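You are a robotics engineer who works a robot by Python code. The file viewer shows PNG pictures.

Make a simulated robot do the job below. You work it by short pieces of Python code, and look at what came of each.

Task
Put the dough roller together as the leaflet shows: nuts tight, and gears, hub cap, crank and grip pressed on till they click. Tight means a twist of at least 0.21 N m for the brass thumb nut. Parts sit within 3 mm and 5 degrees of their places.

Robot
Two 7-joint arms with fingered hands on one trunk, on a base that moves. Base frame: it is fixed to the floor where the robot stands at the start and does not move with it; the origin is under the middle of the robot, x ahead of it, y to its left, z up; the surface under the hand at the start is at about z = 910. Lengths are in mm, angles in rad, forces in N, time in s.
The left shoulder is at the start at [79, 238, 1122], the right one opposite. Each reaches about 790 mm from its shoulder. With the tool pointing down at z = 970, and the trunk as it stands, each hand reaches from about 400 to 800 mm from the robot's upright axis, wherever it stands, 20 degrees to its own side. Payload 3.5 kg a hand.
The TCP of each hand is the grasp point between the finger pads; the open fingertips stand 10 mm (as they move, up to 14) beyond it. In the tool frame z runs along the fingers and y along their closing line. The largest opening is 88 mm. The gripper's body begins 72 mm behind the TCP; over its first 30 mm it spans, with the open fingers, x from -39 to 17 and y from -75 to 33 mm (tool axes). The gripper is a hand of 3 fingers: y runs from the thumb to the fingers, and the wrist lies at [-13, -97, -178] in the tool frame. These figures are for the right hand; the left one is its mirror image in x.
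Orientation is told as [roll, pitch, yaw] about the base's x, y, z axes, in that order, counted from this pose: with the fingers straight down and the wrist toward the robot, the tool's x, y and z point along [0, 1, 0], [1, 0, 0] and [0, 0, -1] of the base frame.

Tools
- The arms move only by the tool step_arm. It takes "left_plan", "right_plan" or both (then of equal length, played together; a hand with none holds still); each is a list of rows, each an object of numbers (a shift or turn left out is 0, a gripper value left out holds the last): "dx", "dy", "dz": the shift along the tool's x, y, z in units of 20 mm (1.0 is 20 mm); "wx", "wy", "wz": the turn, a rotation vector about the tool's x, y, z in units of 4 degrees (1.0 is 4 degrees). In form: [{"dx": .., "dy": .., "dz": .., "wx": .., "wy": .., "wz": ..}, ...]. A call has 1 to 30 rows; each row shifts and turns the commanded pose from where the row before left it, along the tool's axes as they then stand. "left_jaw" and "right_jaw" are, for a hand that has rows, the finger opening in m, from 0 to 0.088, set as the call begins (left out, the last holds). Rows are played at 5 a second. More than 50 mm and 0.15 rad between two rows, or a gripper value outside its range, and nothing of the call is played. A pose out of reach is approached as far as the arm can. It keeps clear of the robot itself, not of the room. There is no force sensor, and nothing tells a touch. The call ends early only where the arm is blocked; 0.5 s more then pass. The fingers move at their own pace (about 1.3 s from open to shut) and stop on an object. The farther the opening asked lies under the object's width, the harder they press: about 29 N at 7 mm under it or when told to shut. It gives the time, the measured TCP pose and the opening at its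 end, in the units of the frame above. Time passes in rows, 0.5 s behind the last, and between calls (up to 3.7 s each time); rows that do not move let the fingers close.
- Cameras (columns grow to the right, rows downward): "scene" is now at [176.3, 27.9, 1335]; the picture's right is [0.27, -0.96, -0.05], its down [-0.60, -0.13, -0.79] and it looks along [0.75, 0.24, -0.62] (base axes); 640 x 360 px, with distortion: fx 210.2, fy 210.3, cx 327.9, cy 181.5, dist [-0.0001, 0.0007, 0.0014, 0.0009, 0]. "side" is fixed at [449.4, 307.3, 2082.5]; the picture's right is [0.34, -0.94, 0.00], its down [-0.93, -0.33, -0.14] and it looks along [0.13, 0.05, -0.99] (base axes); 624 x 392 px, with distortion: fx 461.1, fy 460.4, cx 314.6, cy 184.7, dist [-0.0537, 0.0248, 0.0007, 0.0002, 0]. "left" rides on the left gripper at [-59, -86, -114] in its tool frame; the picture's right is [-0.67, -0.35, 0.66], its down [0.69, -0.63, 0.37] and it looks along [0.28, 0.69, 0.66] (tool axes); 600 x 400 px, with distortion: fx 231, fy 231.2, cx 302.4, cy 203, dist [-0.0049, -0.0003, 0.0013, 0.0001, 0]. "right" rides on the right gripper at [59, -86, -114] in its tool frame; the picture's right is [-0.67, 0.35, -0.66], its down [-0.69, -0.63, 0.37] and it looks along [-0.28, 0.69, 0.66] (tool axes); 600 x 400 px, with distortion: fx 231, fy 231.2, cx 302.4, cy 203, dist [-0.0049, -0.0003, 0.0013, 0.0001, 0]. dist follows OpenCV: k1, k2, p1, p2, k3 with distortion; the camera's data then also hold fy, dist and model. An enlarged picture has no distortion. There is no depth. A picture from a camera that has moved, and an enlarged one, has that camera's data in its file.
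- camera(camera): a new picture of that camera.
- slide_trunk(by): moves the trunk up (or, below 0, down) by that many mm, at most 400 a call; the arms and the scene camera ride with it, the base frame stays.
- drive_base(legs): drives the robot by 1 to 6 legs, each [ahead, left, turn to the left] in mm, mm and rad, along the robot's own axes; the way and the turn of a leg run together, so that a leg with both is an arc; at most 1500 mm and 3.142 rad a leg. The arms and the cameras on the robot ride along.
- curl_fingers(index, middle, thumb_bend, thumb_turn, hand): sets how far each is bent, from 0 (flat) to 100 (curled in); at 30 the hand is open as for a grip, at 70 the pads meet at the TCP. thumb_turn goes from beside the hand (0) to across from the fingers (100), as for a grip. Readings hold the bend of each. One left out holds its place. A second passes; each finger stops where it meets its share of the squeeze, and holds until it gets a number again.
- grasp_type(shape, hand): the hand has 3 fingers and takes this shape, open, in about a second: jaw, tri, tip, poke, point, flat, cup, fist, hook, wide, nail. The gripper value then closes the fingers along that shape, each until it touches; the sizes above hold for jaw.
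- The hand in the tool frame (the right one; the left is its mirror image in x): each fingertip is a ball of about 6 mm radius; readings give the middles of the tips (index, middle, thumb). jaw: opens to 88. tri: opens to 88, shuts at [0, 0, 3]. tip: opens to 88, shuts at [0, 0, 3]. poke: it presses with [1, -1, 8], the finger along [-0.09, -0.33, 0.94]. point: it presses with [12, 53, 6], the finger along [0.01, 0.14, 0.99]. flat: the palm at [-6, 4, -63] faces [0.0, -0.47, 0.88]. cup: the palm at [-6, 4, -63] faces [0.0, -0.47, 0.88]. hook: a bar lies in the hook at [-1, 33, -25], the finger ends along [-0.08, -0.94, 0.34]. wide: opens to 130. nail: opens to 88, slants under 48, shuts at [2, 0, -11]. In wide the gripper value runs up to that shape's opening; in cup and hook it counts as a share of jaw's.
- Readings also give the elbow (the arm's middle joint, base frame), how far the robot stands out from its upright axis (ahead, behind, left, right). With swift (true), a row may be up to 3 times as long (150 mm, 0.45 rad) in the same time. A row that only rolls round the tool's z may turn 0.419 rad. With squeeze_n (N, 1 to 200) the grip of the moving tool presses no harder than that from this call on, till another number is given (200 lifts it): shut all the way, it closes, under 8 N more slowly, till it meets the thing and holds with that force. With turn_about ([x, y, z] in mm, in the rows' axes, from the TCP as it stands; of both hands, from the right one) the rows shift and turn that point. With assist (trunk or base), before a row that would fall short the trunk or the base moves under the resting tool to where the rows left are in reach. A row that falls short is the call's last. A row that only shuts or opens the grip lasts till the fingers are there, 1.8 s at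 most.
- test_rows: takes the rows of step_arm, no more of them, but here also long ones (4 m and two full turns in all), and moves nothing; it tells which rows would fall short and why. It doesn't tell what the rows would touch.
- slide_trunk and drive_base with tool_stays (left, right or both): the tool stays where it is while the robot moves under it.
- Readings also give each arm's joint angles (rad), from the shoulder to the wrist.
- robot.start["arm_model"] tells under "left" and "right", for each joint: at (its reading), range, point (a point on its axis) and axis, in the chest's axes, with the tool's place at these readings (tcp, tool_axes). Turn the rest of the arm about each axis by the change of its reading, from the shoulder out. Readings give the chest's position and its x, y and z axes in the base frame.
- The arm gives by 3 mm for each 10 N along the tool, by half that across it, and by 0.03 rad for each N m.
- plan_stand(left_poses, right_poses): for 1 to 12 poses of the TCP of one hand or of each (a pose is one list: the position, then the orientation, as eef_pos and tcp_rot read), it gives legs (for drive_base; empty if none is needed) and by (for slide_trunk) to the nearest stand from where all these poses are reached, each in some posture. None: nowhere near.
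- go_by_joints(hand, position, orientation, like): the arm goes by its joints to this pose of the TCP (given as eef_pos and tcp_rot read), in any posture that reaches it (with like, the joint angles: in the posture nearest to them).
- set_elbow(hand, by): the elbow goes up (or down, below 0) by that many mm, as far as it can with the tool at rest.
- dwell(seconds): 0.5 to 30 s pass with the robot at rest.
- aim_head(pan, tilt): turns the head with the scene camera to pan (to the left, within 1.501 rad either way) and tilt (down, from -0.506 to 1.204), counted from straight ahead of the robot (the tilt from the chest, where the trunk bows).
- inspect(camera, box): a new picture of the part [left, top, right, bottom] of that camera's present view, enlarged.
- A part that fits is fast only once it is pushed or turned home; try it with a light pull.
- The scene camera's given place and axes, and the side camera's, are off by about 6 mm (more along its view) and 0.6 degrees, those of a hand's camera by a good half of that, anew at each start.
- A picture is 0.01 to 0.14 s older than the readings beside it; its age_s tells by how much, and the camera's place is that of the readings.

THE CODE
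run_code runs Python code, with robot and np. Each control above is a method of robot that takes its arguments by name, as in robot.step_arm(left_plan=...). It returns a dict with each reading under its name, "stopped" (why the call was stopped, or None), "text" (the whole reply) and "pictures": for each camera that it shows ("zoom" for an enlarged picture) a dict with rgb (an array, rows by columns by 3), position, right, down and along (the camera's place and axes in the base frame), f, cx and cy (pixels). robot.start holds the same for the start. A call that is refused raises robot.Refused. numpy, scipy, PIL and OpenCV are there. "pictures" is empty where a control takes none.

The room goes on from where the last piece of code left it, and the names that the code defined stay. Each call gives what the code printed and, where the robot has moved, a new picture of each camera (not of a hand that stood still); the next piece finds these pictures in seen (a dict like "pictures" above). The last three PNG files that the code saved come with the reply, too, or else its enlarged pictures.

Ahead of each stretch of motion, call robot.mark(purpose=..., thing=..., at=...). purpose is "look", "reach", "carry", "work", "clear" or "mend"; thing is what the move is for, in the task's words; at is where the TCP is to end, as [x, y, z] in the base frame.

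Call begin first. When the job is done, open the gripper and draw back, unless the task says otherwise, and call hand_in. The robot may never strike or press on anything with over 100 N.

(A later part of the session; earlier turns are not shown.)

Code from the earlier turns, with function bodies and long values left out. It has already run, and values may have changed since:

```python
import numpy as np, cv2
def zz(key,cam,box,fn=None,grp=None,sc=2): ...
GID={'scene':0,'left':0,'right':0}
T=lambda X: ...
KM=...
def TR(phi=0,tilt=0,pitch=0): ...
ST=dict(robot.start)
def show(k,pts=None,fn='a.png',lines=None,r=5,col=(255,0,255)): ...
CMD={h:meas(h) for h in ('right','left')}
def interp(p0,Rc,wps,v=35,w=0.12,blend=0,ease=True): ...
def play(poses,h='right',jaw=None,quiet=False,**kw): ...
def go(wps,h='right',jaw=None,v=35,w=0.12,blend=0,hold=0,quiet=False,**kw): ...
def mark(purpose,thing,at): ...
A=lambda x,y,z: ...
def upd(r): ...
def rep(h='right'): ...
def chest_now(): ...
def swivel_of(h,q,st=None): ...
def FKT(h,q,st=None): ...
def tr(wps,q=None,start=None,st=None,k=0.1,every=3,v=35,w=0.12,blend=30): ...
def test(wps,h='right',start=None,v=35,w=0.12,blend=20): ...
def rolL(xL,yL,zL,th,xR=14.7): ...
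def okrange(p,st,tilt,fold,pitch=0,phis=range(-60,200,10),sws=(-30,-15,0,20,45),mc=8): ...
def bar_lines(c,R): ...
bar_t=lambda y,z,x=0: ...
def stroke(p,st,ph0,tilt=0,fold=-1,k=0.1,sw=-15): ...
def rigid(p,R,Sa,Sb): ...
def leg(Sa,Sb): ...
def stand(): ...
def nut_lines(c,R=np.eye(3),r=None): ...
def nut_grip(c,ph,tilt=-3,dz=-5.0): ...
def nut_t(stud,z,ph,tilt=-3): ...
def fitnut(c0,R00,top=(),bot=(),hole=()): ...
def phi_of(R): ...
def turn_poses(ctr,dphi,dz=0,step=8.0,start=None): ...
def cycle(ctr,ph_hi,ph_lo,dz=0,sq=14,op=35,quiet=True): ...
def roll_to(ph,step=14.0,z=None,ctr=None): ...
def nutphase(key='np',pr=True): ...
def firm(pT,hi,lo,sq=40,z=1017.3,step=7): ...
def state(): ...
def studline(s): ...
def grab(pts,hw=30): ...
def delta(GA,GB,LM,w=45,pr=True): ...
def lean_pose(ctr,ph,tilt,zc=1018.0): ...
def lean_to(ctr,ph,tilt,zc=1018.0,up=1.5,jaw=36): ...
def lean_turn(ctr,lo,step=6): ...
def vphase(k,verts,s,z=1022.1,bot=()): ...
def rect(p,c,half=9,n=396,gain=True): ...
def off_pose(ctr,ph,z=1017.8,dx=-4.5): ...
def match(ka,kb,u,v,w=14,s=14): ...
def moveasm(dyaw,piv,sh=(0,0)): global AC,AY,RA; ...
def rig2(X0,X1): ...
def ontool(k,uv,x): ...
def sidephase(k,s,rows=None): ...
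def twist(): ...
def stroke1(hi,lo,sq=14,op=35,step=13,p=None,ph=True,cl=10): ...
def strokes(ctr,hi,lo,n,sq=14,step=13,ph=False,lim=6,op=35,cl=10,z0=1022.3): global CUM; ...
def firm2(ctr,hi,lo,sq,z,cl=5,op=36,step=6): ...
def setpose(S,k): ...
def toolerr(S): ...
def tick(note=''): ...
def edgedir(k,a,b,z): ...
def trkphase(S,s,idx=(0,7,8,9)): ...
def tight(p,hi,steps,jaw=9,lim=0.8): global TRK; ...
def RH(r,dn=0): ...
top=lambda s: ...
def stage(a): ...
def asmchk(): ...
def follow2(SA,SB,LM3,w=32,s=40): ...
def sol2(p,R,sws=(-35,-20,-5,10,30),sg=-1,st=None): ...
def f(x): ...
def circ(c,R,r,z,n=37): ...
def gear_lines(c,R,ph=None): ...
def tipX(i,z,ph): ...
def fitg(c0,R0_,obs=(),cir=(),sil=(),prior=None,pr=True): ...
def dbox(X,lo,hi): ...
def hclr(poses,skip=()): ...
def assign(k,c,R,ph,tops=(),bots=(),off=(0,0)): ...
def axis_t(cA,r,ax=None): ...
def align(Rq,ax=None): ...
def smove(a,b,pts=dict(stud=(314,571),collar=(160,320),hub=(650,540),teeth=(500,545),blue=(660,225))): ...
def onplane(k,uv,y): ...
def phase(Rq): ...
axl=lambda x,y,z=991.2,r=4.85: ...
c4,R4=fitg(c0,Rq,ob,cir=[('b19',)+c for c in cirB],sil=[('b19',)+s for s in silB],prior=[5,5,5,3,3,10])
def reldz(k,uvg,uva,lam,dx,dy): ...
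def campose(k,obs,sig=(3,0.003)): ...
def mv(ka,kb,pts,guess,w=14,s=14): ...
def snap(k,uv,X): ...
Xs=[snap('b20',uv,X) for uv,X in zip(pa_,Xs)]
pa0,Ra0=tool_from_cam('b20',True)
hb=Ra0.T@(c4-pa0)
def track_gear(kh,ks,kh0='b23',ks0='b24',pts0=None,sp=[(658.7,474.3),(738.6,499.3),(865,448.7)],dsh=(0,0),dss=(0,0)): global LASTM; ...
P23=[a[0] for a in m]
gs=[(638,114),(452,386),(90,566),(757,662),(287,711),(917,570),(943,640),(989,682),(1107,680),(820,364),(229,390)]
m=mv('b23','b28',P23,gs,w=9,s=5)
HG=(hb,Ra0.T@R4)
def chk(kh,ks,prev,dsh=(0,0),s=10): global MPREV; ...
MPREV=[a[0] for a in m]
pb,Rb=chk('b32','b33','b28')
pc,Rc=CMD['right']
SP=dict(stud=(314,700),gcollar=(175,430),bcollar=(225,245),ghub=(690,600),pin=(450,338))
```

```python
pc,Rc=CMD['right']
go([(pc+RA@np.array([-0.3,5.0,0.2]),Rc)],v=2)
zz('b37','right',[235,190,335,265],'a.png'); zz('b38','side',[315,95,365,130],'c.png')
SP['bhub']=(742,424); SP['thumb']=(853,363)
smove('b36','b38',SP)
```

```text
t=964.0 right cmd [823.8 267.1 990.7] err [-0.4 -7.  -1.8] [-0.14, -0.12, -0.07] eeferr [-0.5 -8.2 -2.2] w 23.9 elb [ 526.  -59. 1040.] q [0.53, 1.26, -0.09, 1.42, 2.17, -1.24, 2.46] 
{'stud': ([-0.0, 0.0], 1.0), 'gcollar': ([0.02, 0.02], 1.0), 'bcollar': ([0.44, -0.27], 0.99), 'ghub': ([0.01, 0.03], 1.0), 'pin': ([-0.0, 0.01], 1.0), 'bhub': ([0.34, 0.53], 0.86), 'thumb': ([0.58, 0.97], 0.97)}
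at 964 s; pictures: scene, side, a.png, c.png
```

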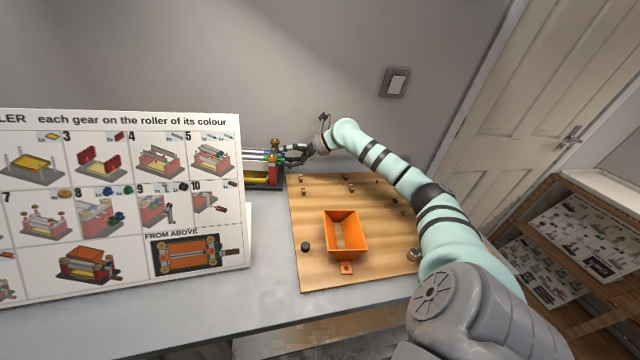

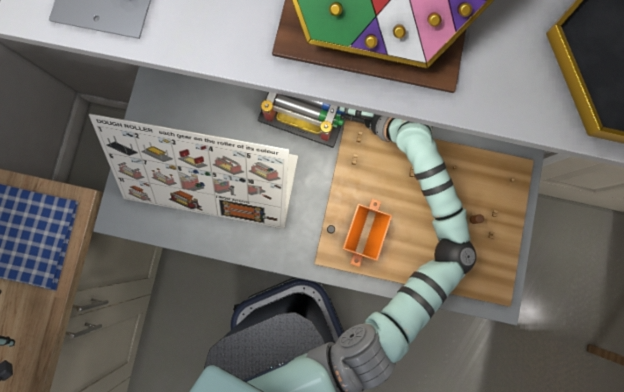

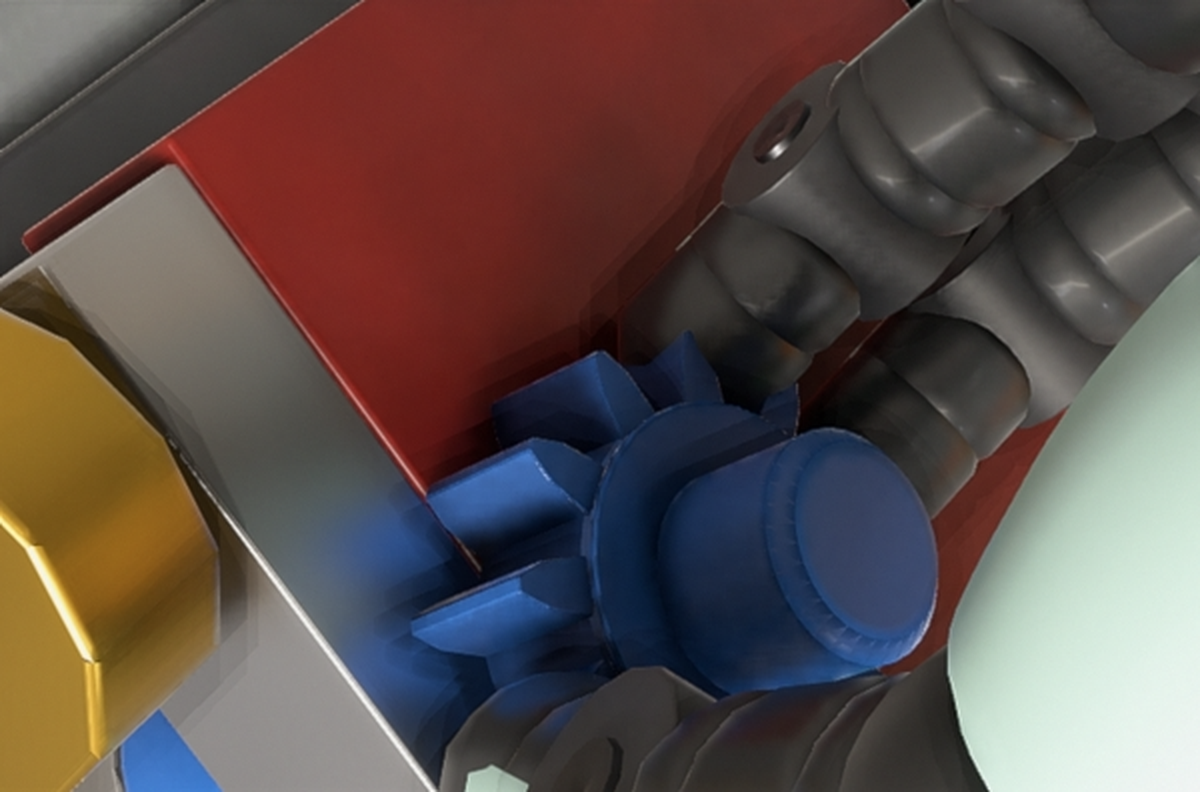

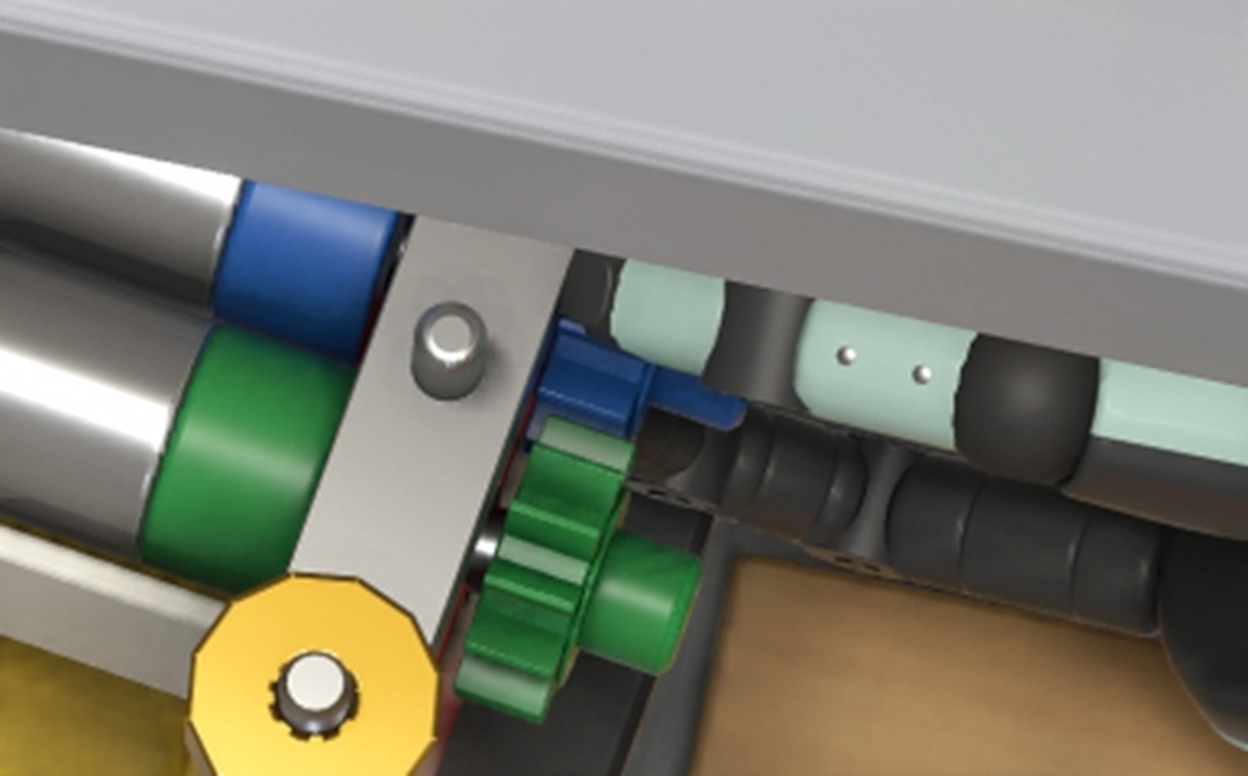

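```python
pc,Rc=CMD['right']
go([(pc+RA@np.array([0,-11.0,0]),Rc)],v=3)
zz('b39','right',[235,190,335,265],'a.png'); zz('b40','side',[315,95,365,130],'c.png')
SP['bhub']=(738,420); SP['thumb']=(846,355)
smove('b38','b40',SP)
```

```text
t=965.6 right cmd [822.3 256.2 990.7] err [ 0.5  0.5 -0.2] [-0.1, -0.19, -0.01] eeferr [-1.5  1.5 -0.1] w 14.6 elb [ 525.  -61. 1042.] q [0.5, 1.27, -0.06, 1.43, 2.19, -1.24, 2.44] 
{'stud': ([0.0, 0.0], 1.0), 'gcollar': ([0.01, 0.04], 1.0), 'bcollar': ([0.13, -1.86], 1.0), 'ghub': ([-0.02, 0.01], 0.99), 'pin': ([0.05, 0.04], 0.99), 'bhub': ([-0.28, -1.57], 0.82), 'thumb': ([-0.95, -1.44], 0.97)}
at 966 s; pictures: scene, right, left, side, a.png, c.png
```

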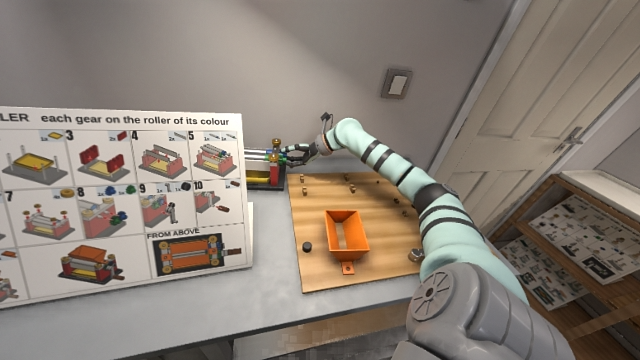

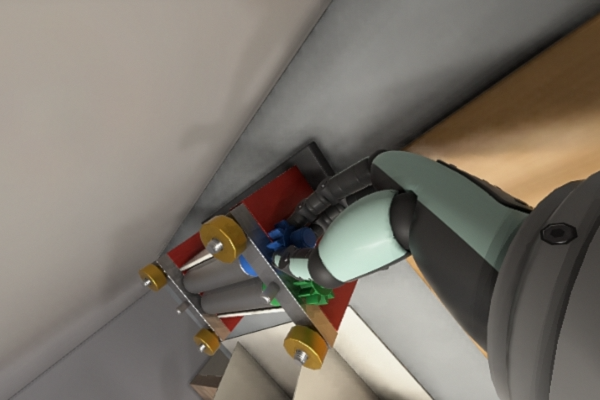

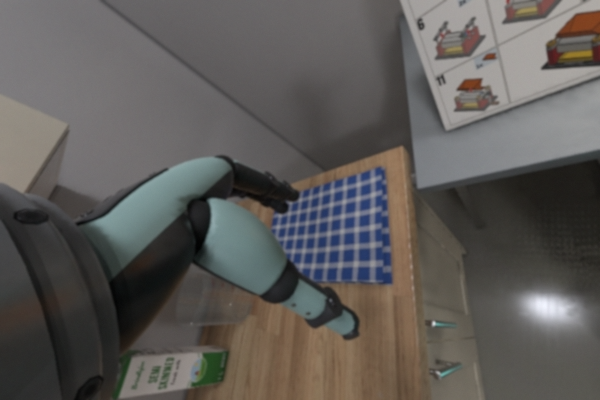

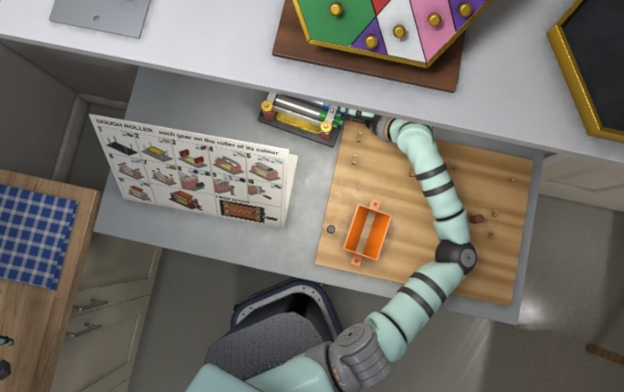

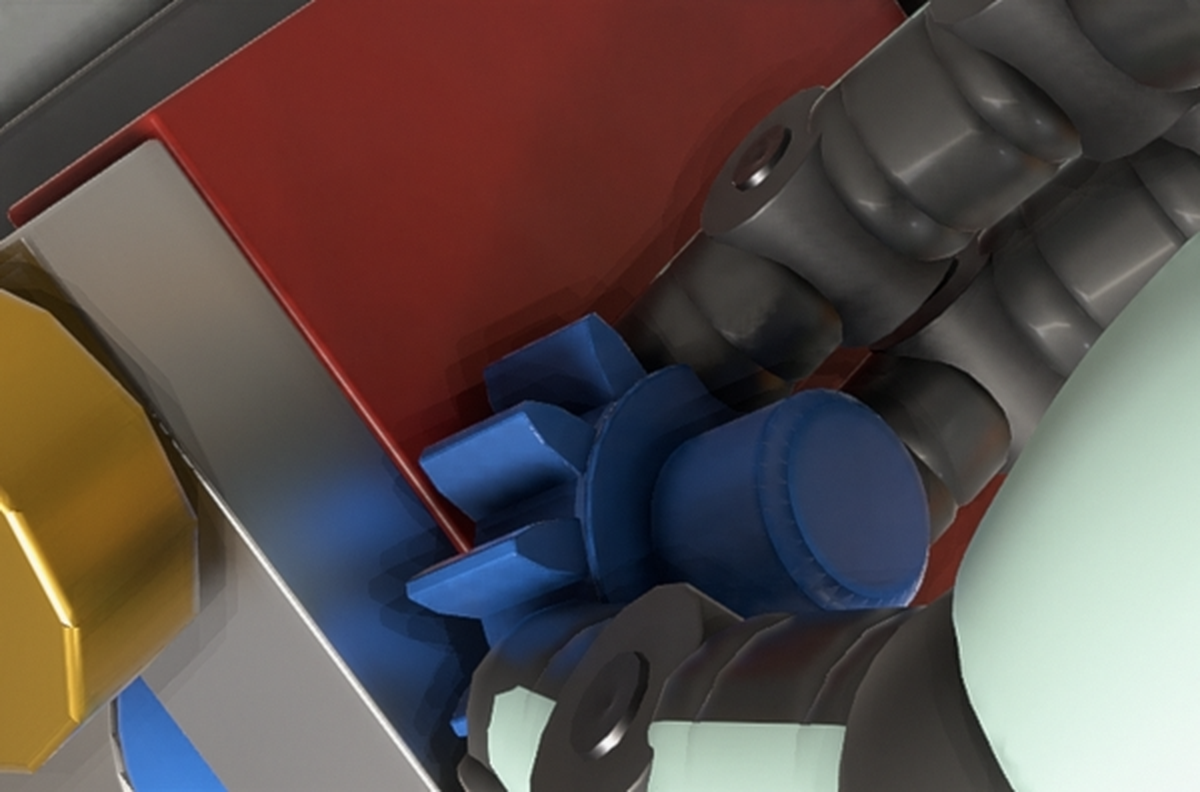

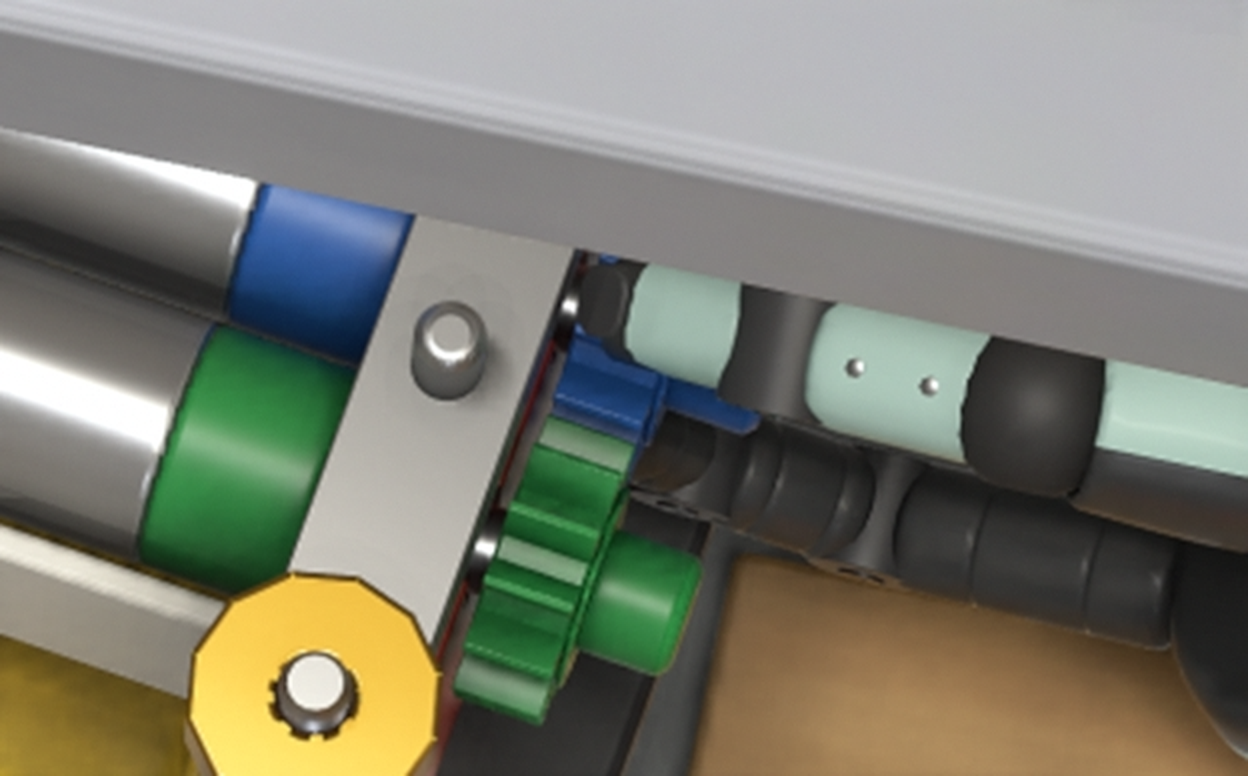

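```python
pc,Rc=CMD['right']
go([(pc+RA@np.array([0,-2.5,0]),Rc)],v=2)
zz('b41','side',[315,95,365,130],'c.png')
SP['bhub']=(752,425); SP['thumb']=(855,368); SP['btooth']=(562,398)
smove('b40','b41',SP)
```

```text
t=966.3 right cmd [822.  253.8 990.7] err [-0.4  3.2  0.1] [-0.19, -0.18, 0.04] eeferr [-1.2  2.6  0.2] w 12.6 elb [ 525.  -61. 1042.] q [0.5, 1.27, -0.06, 1.43, 2.2, -1.24, 2.44] 
{'stud': ([-0.0, -0.0], 1.0), 'gcollar': ([0.01, 0.01], 1.0), 'bcollar': ([-0.02, -0.02], 1.0), 'ghub': ([0.01, 0.02], 1.0), 'pin': ([-0.0, 0.01], 1.0), 'bhub': ([0.08, -0.09], 0.98), 'thumb': ([-0.0, -0.48], 0.98), 'btooth': ([-0.02, 0.02], 0.98)}
at 966 s; pictures: scene, side, c.png
```

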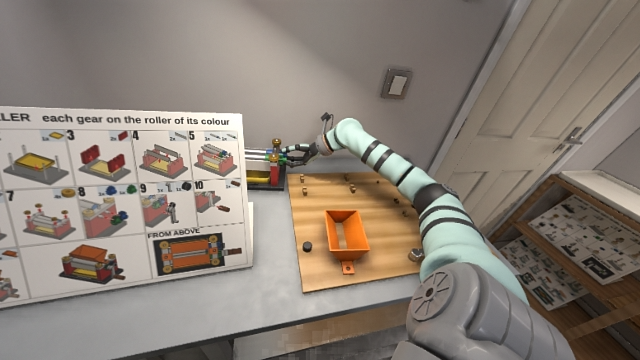

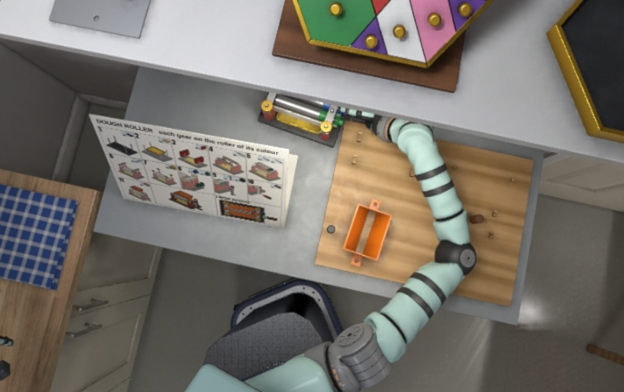

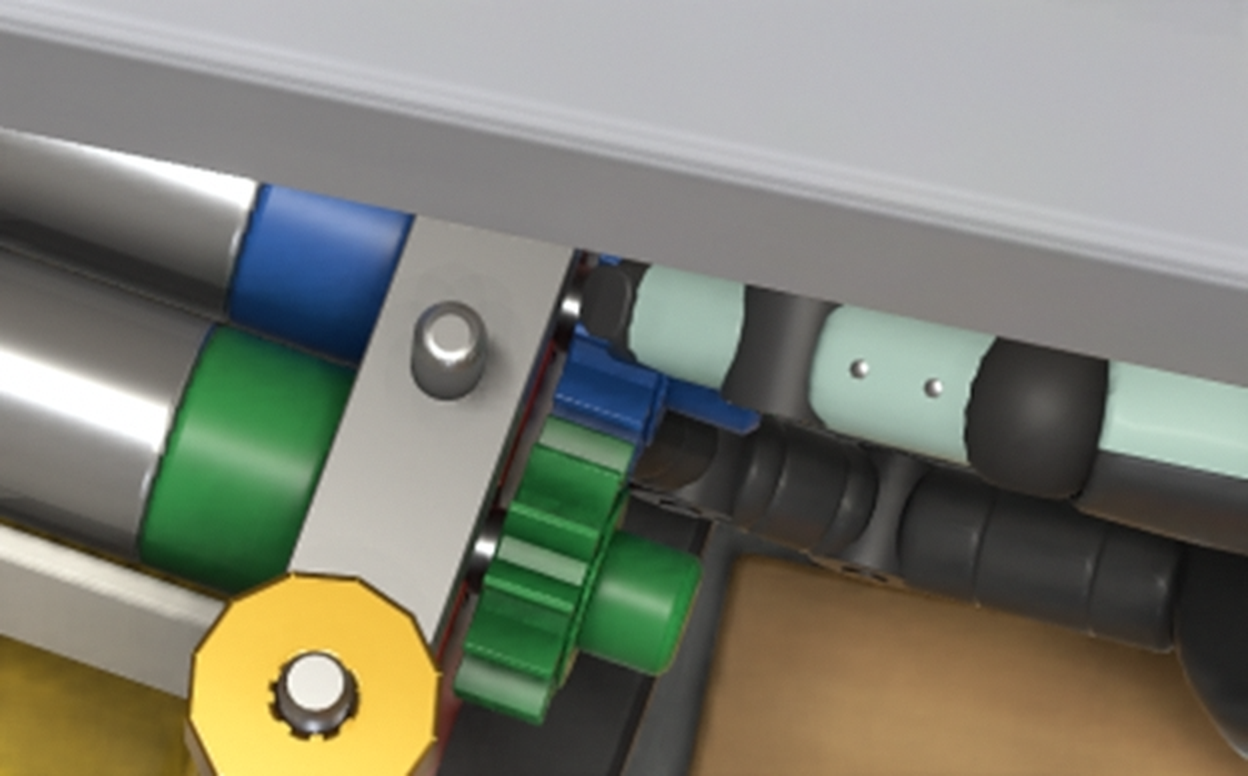

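```python
zz('lf9','scene',[135,178,250,242],'a.png'); zz('lf11','scene',[45,222,255,295],'b.png')
show('cr1',None,'c.png')
```

```text
at 966 s; pictures: a.png, b.png, c.png
```

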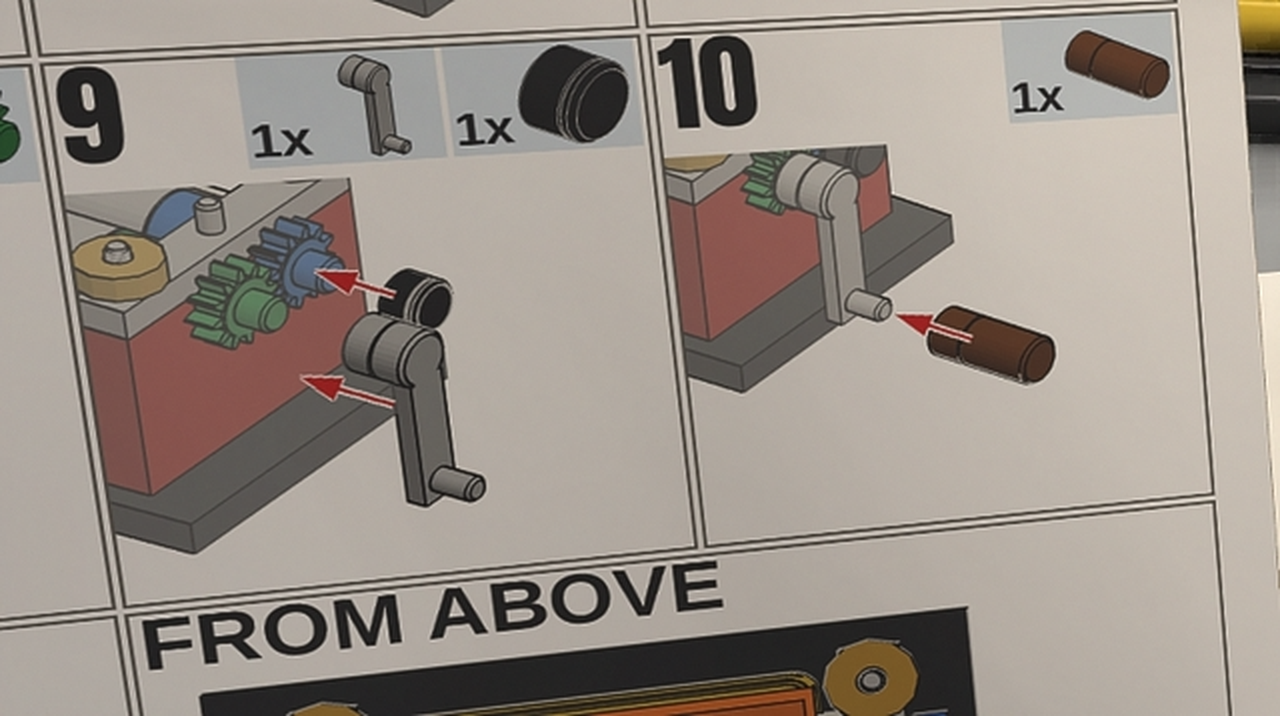

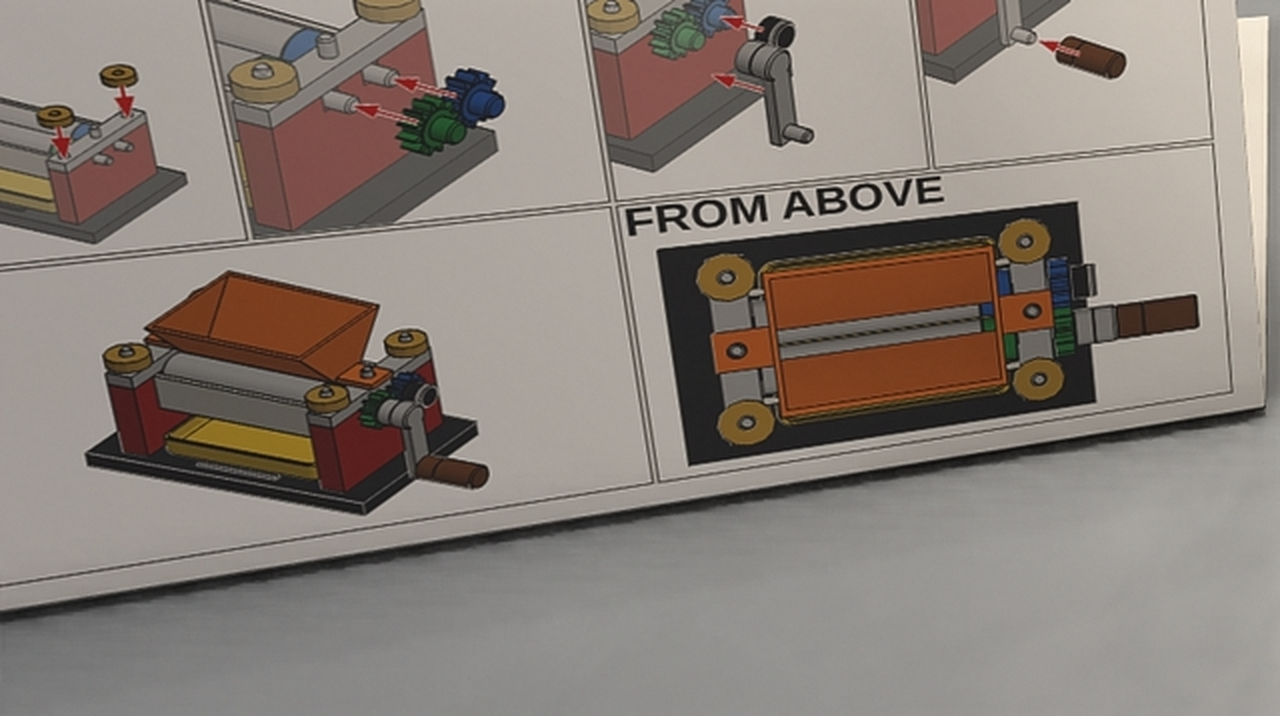

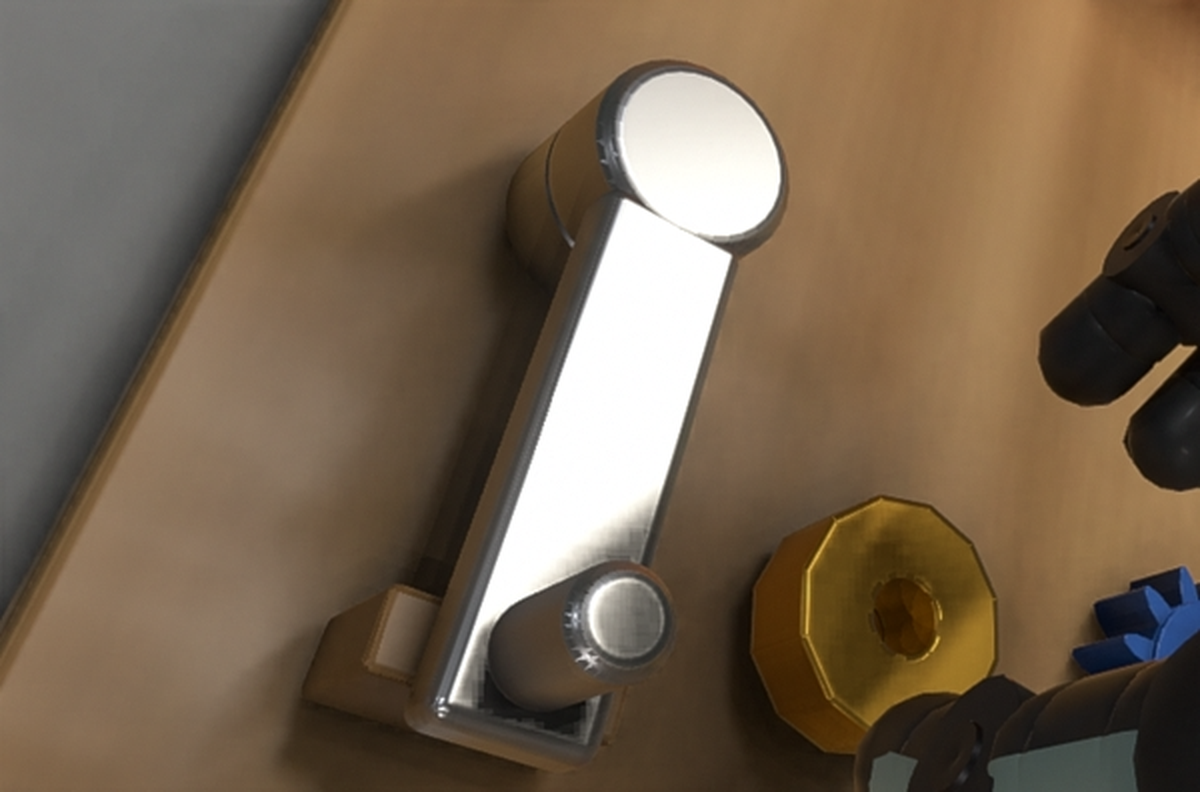

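```python
print([j['range'] for j in robot.start['arm_model']['right']['joints']] if 'joints' in robot.start['arm_model']['right'] else robot.start['arm_model']['right'].keys())
print(chest_now(), FKT('right',np.array(ST['right_joint angles']),None)[2].round(0))
```

```text
dict_keys(['at', 'range', 'point', 'axis', 'slides', 'tcp', 'tool_axes'])
(array([ 111.1,  279.4, 1121. ]), array([[ 0.8, -0.6,  0.1],
       [ 0.6,  0.8,  0.1],
       [-0.2, -0. ,  1. ]])) [[ 241.  158. 1115.]
 [ 288.  109. 1116.]
 [ 353.   52. 1091.]
 [ 525.  -63. 1041.]
 [ 615.  -30. 1050.]
 [ 768.   84. 1089.]
 [ 779.  126. 1056.]]
at 966 s; pictures: none, as the robot has not moved
```

```python
print(np.round(KM['right']['rng'],2).tolist())
c_,Rc_=chest_now()
def stz(dz): return (c_+[0,0,dz],Rc_)
pk=np.array([475.5,-18.8,932.]); pcap=np.array([534.2,222.9,929.])
for dz in (0,120,220):
    print('=== dz',dz)
    for ph_ in (-30,0):
        print(' crank',ph_); sol2(pk,TR(ph_),sws=(-45,-25,-5),st=stz(dz))
    for r in (60,90):
        print(' press',r); sol2(A(-14.7,-106,991),RH(r),sws=(-30,-15,0),st=stz(dz))
```

```text
[[-1.15, 2.97], [-0.4, 2.57], [-2.57, 2.57], [0.03, 2.51], [-2.86, 2.86], [-2.86, 2.86], [-3.0, 3.0]]
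=== dz 0
 crank -30
     -45 [-0.47, 0.47, 1.11, 2.87, 2.05, -2.9, 2.25] m -0.35 clr 86
     -25 [-0.77, 0.63, 1.06, 2.86, 1.63, -2.31, 2.04] m -0.35 clr 101
     -5 [-1.08, 0.8, 1.06, 2.85, 1.41, -1.91, 2.06] m -0.34 clr 118
 crank 0
     -45 [-0.56, 0.34, 1.3, 2.76, 1.86, -2.17, 1.11] m -0.25 clr 105
     -25 [-0.87, 0.45, 1.2, 2.76, 1.63, -1.72, 1.04] m -0.24 clr 112
     -5 [-1.17, 0.58, 1.14, 2.75, 1.42, -1.32, 1.06] m -0.23 clr 121
 press 60
     -30 [0.25, 1.12, 0.21, 1.72, 1.8, -1.09, 2.4] m 0.6 clr -11
     -15 [0.21, 1.31, 0.07, 1.72, 1.89, -0.85, 2.32] m 0.68 clr 38
     0 [0.22, 1.5, -0.12, 1.72, 2.06, -0.61, 2.19] m 0.79 clr 83
 press 90
     -30 [0.42, 1.17, 0.12, 1.5, 2.22, -1.46, 2.73] m 0.27 clr 12
     -15 [0.42, 1.34, -0.07, 1.5, 2.36, -1.24, 2.59] m 0.41 clr 55
     0 [0.49, 1.52, -0.33, 1.51, 2.56, -1.05, 2.41] m 0.3 clr 68
=== dz 120
 crank -30
     -45 [-0.64, 0.07, 0.61, 2.68, 0.73, -1.82, 1.28] m -0.17 clr 114
     -25 [-0.81, 0.36, 0.48, 2.67, 0.7, -1.74, 1.6] m -0.16 clr 120
     -5 [-0.95, 0.67, 0.39, 2.66, 0.67, -1.66, 1.91] m -0.15 clr 124
 crank 0
     -25 [-0.84, 0.2, 0.7, 2.59, 1.01, -1.35, 0.68] m -0.08 clr 119
     -5 [-1.03, 0.47, 0.57, 2.58, 0.83, -1.12, 0.93] m -0.07 clr 124
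 press 60
     -30 [0.2, 0.95, 0.08, 1.57, 1.74, -0.89, 2.07] m 0.93 clr 61
     -15 [0.21, 1.13, -0.11, 1.57, 1.87, -0.67, 2.0] m 0.94 clr 83
     0 [0.27, 1.31, -0.35, 1.58, 2.08, -0.45, 1.84] m 0.78 clr 83
 press 90
     -30 [0.36, 1.0, 0.03, 1.37, 2.12, -1.31, 2.44] m 0.56 clr 68
     -15 [0.37, 1.16, -0.19, 1.37, 2.28, -1.11, 2.32] m 0.58 clr 68
     0 [0.45, 1.32, -0.46, 1.37, 2.5, -0.94, 2.15] m 0.36 clr 68
=== dz 220
 crank -30
     -25 [-0.78, 0.28, 0.25, 2.38, 0.31, -1.37, 1.5] m 0.13 clr 124
     -5 [-0.83, 0.59, 0.11, 2.38, 0.3, -1.41, 1.87] m 0.14 clr 124
 crank 0
     -25 [-0.79, 0.12, 0.48, 2.32, 0.72, -1.03, 0.47] m 0.19 clr 124
     -5 [-0.91, 0.41, 0.31, 2.31, 0.5, -0.88, 0.86] m 0.2 clr 124
 press 60
     -30 [0.24, 0.83, -0.05, 1.31, 1.86, -0.75, 1.68] m 1.0 clr 83
     -15 [0.27, 0.98, -0.27, 1.31, 2.08, -0.57, 1.56] m 0.78 clr 83
     0 [0.35, 1.12, -0.54, 1.32, 2.43, -0.41, 1.3] m 0.43 clr 83
 press 90
     -30 [0.4, 0.87, -0.08, 1.11, 2.13, -1.21, 2.13] m 0.73 clr 68
     -15 [0.43, 1.0, -0.33, 1.11, 2.33, -1.05, 2.02] m 0.53 clr 68
     0 [0.5, 1.12, -0.6, 1.11, 2.58, -0.92, 1.87] m 0.28 clr 68
at 966 s; pictures: none, as the robot has not moved
```

```python
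pc,Rc=CMD['right']
pe=pc+RA@np.array([-4,-34,10])
mark('clear','blue gear',pe)
play([(pc+RA@np.array([0,2,0]),Rc)]*3+interp(pc+RA@np.array([0,2,0]),Rc,[(pc+RA@np.array([0,-18,0]),Rc),(pe,Rc)],v=12,blend=6),jaw=41)
zz('g0','right',[170,190,330,320],'a.png'); zz('g1','side',[315,95,365,130],'c.png'); asmchk()
```

```text
t=968.2 right cmd [ 813.5  220.6 1000.7] err [ 3.  -2.5 -0.5] [-0.27, -0.14, -0.1] eeferr [ 1.4 -2.5 -1.7] w 41.4 elb [ 511.  -85. 1048.] q [0.38, 1.32, 0.06, 1.44, 2.28, -1.29, 2.41] 
   asm px [[0.0, -0.1], [-0.1, -0.1], [-0.1, -0.2]]
at 968 s; pictures: scene, right, side, a.png, c.png
```

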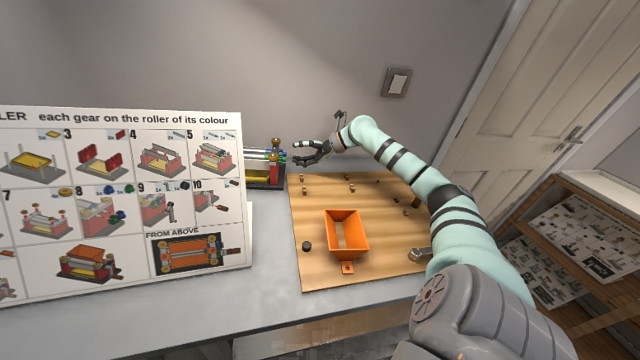

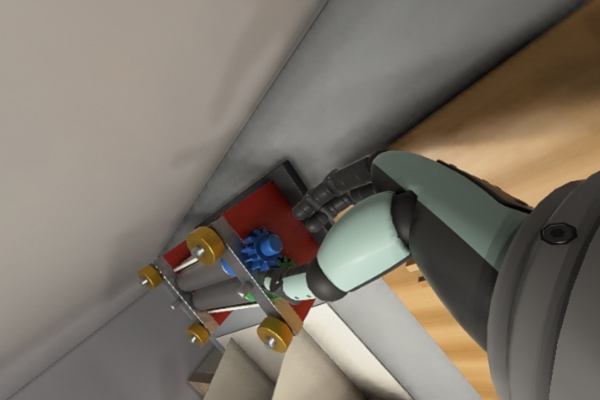

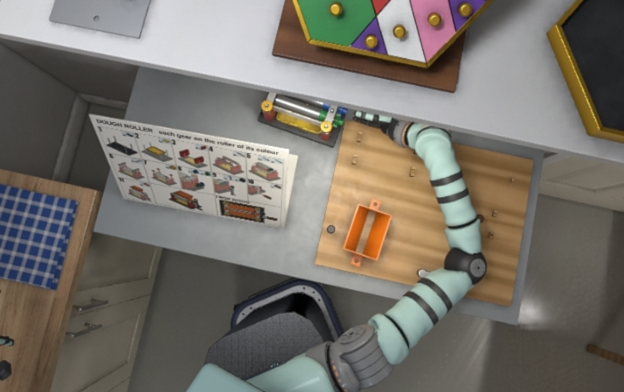

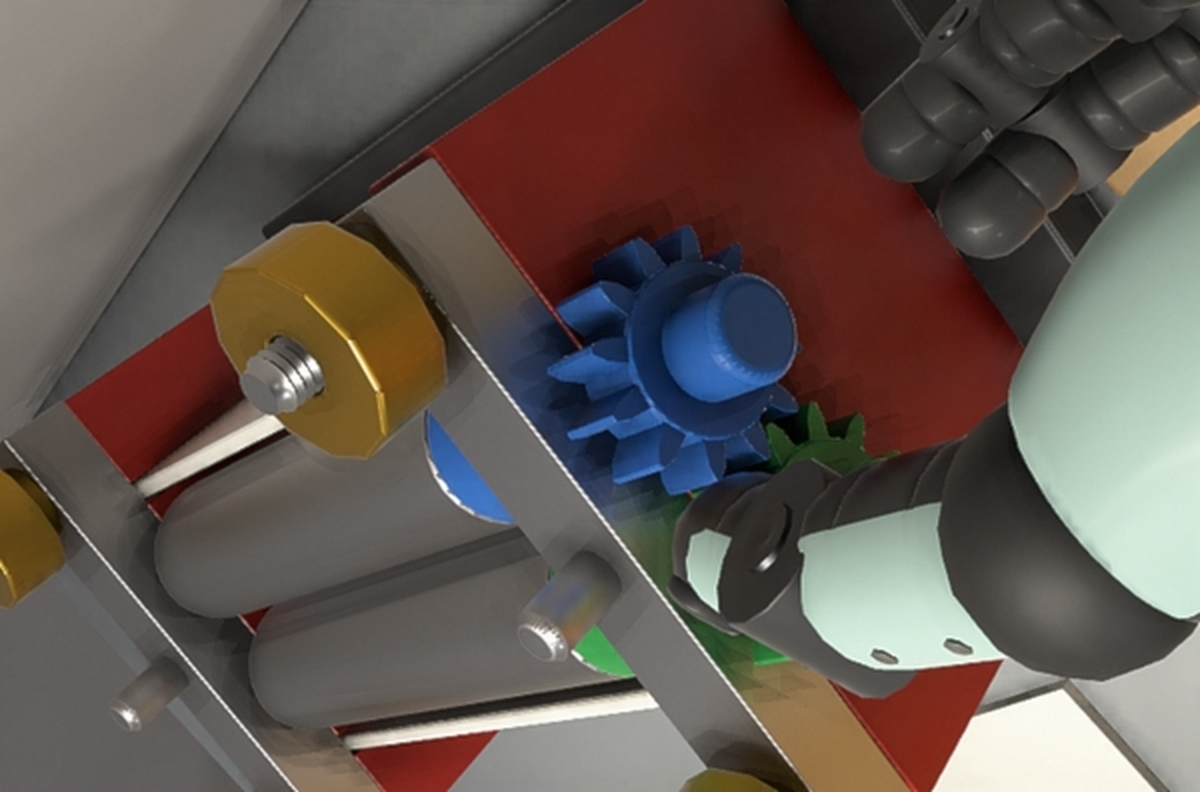

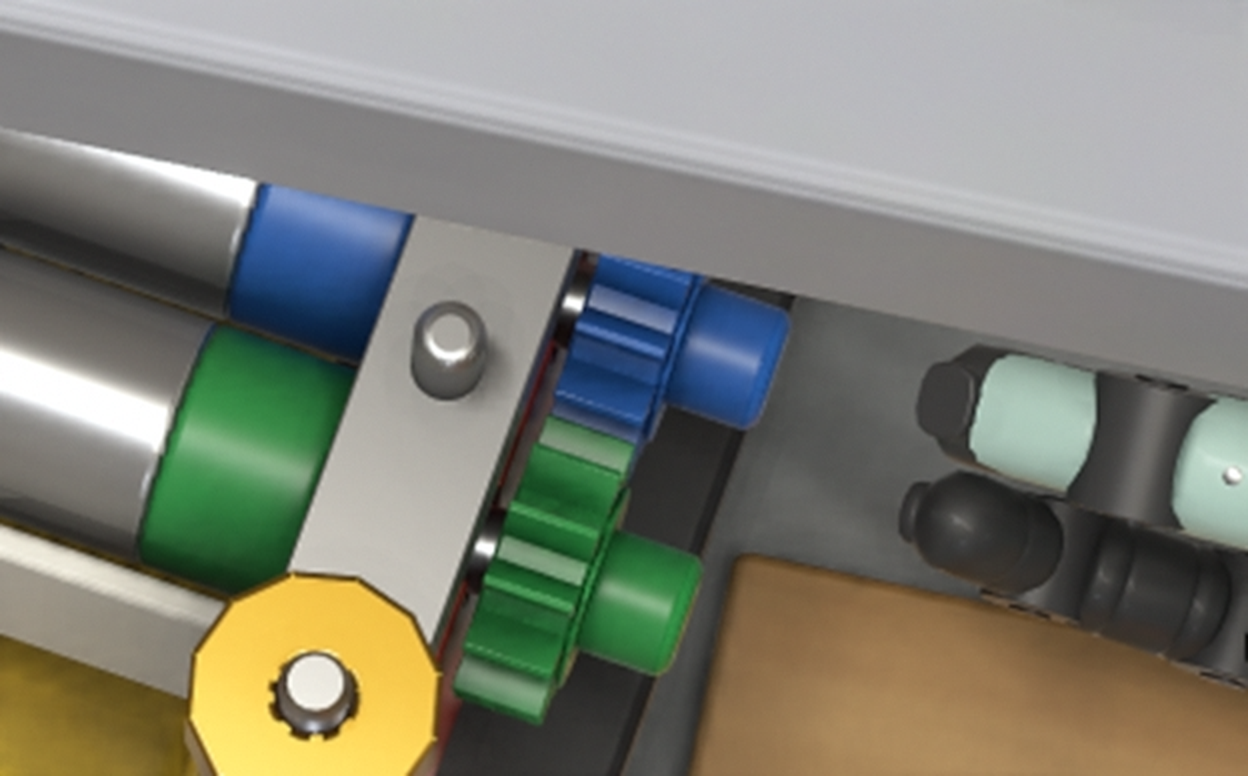

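```python
print('left',T(ST['left_eef_pos']),T(ST['left_elbow']))
mark('reach','crank',[475.5,-20,932])
r=upd(robot.slide_trunk(by=200,tool_stays='right')); GID['right']+=1; GID['scene']+=1; GID['left']=GID.get('left',0)+1
print(r['text'].split('\n')[-1],r['stopped']); rep(); print(chest_now(), swivel_of('right',np.array(ST['right_joint angles'])))
```

```text
left [ 223.2  807.8 1197.8] [-111.4  761.2 1223.2]
head pan, tilt: [-0.848, 0.55] None
t=971.7 right cmd [ 813.5  220.6 1000.7] err [ 1.8 -2.3 -2.9] [-0.21, -0.0, 0.08] eeferr [ 0.3 -0.9 -1.8] w 41.4 elb [ 490.   -0. 1162.] q [0.5, 0.83, -0.12, 0.78, 2.09, -1.24, 1.83] 
(array([  71.6,  248.6, 1324. ]), array([[ 0.8, -0.6,  0. ],
       [ 0.6,  0.8,  0. ],
       [-0. ,  0. ,  1. ]])) -36.96967981849128
at 972 s; pictures: scene, left, side
```

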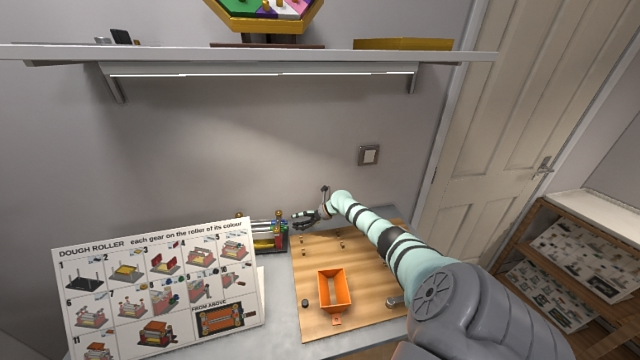

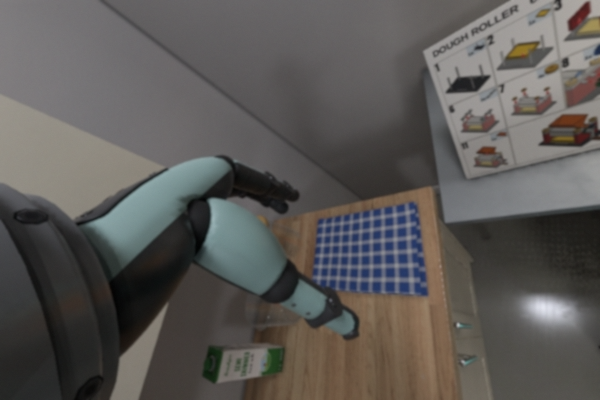

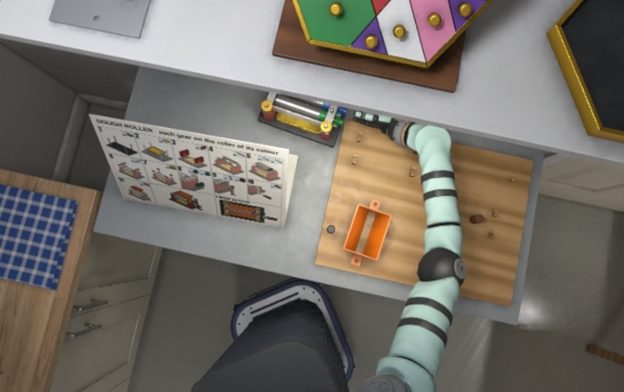

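```python
ch=np.array([475.5,-18.8,919.7]); phc=0.3
Rg=TR(phc,0); pg=ch+[0,0,10]-Rg@np.array([-1.8,0,3.0]); print(pg)
pc,Rc=CMD['right']
wp=[(pc+RA@np.array([-25,-25,14]),Rc),(pg+[14,8,66],Rg),(pg+[0,0,36],Rg)]
test(wp); q_=tr(wp+[(pg,Rg)],k=0.0,every=4); hclr(interp(*CMD['right'],wp,v=35,w=0.12,blend=25))
HOLD=(Rg.T@(ch-pg),Rg.T)
for r in (45,60,75):
    pt,Rt=axis_t(A(-14.7,-120,991),r); w2=[(pg+[2,2,60],Rg),(pt-RA[:,1]*36+[-8,0,18],Rt),(pt,Rt),(pt+RA[:,1]*26,Rt)]
    print('r',r); tr(w2,q=q_,start=(pg,Rg),k=0.0,every=5)
```

```text
[475.5 -17.  932.7]
20 rows: every row is in reach | hand clr 75
    k 0.0 e0.00 st0.17 c75 [-1.1, 1.0, 0.2, 2.4, 0.4, -1.1, 1.6]
    k 0.1 e0.00 st0.17 c75 [-1.0, 0.8, 0.2, 2.4, 0.5, -1.1, 1.4]
    k 0.3 e0.00 st0.17 c75 [-0.9, 0.6, 0.3, 2.4, 0.6, -1.2, 1.1]
   0 [ 801.  211. 1007.] [0.41, 0.87, -0.12, 0.93, 2.08, -1.21, 1.91] e 0.0 sw -34 elb [ 476.  -28. 1158.] clr 75
   4 [ 726.  157. 1011.] [0.09, 1.07, -0.09, 1.4, 1.95, -1.19, 1.89] e 0.0 sw -19 elb [ 431. -114. 1180.] clr 152
   8 [ 656.  108. 1008.] [-0.22, 1.24, 0.01, 1.77, 1.7, -1.13, 1.81] e 0.0 sw -6 elb [ 392. -170. 1224.] clr 188
   12 [ 586.   59. 1004.] [-0.61, 1.31, 0.21, 2.11, 1.32, -1.1, 1.78] e 0.0 sw 4 elb [ 342. -208. 1267.] clr 202
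   16 [ 516.    9. 1000.] [-0.95, 1.17, 0.32, 2.4, 0.81, -1.16, 1.68] e 0.0 sw 8 elb [ 265. -230. 1277.] clr 197
   20 [475. -17. 933.] [-0.97, 0.95, 0.08, 2.33, 0.34, -1.02, 1.54] e 0.0 sw 10 elb [ 206. -222. 1237.] clr 125
   maxerr 0.0 maxstep 0.17 minclr 75
{'board': 36, 'table': 46, 'hopper': 54, 'grip': 127, 'crank': 23, 'crad': 23, 'crad2': 49, 'crad1': 55, 'asm': 63, 'plate': 68, 'wall': 75}
r 45
   0 [476. -16. 950.] [-1.01, 0.98, 0.13, 2.38, 0.39, -1.05, 1.55] e 0.0 sw 11 elb [ 208. -226. 1250.] clr 141
   5 [550.  35. 997.] [-0.86, 1.19, 0.29, 2.25, 0.93, -0.91, 1.66] e 0.0 sw 7 elb [ 284. -226. 1269.] clr 186
   10 [ 648.  102. 1003.] [-0.43, 1.24, 0.04, 1.87, 1.41, -0.63, 1.57] e 0.0 sw 1 elb [ 356. -192. 1232.] clr 156
   15 [ 745.  168. 1009.] [-0.02, 0.96, -0.07, 1.44, 1.88, -0.62, 1.37] e 0.0 sw -20 elb [ 401. -116. 1150.] clr 102
   19 [791. 250. 992.] [0.26, 0.76, -0.16, 1.16, 1.87, -0.58, 1.33] e 0.0 sw -34 elb [ 437.  -34. 1118.] clr 66
   maxerr 0.0 maxstep 0.13 minclr 66
r 60
   0 [476. -16. 950.] [-1.01, 0.98, 0.13, 2.38, 0.39, -1.05, 1.55] e 0.0 sw 11 elb [ 208. -226. 1250.] clr 142
   5 [546.  32. 997.] [-0.86, 1.22, 0.3, 2.26, 0.99, -1.0, 1.7] e 0.0 sw 7 elb [ 290. -225. 1273.] clr 191
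   10 [ 638.   94. 1002.] [-0.43, 1.27, 0.06, 1.88, 1.51, -0.82, 1.67] e 0.0 sw 1 elb [ 362. -193. 1240.] clr 171
   15 [ 729.  157. 1007.] [-0.02, 1.04, -0.08, 1.47, 1.88, -0.83, 1.64] e 0.0 sw -17 elb [ 408. -128. 1170.] clr 128
   20 [791. 250. 992.] [0.31, 0.8, -0.18, 1.12, 1.9, -0.78, 1.65] e 0.0 sw -32 elb [ 452.  -32. 1132.] clr 83
   maxerr 0.0 maxstep 0.14 minclr 83
r 75
   0 [476. -16. 950.] [-1.01, 0.98, 0.13, 2.38, 0.39, -1.05, 1.55] e 0.0 sw 11 elb [ 208. -226. 1250.] clr 142
   5 [542.  29. 996.] [-0.84, 1.24, 0.3, 2.27, 1.05, -1.08, 1.74] e 0.0 sw 7 elb [ 296. -224. 1275.] clr 196
   10 [ 628.   88. 1001.] [-0.4, 1.31, 0.06, 1.88, 1.6, -0.97, 1.76] e 0.0 sw 2 elb [ 371. -191. 1250.] clr 184
   15 [ 715.  147. 1006.] [0.0, 1.11, -0.1, 1.46, 1.97, -1.04, 1.81] e 0.0 sw -13 elb [ 418. -132. 1188.] clr 147
   20 [789. 233. 992.] [0.36, 0.85, -0.2, 1.03, 2.06, -1.02, 1.86] e 0.0 sw -30 elb [ 465.  -33. 1147.] clr 96
   21 [791. 250. 991.] [0.39, 0.83, -0.22, 1.01, 2.03, -1.0, 1.88] e 0.0 sw -31 elb [ 470.  -22. 1146.] clr 93
   maxerr 0.0 maxstep 0.16 minclr 93
at 972 s; pictures: scene, side
```

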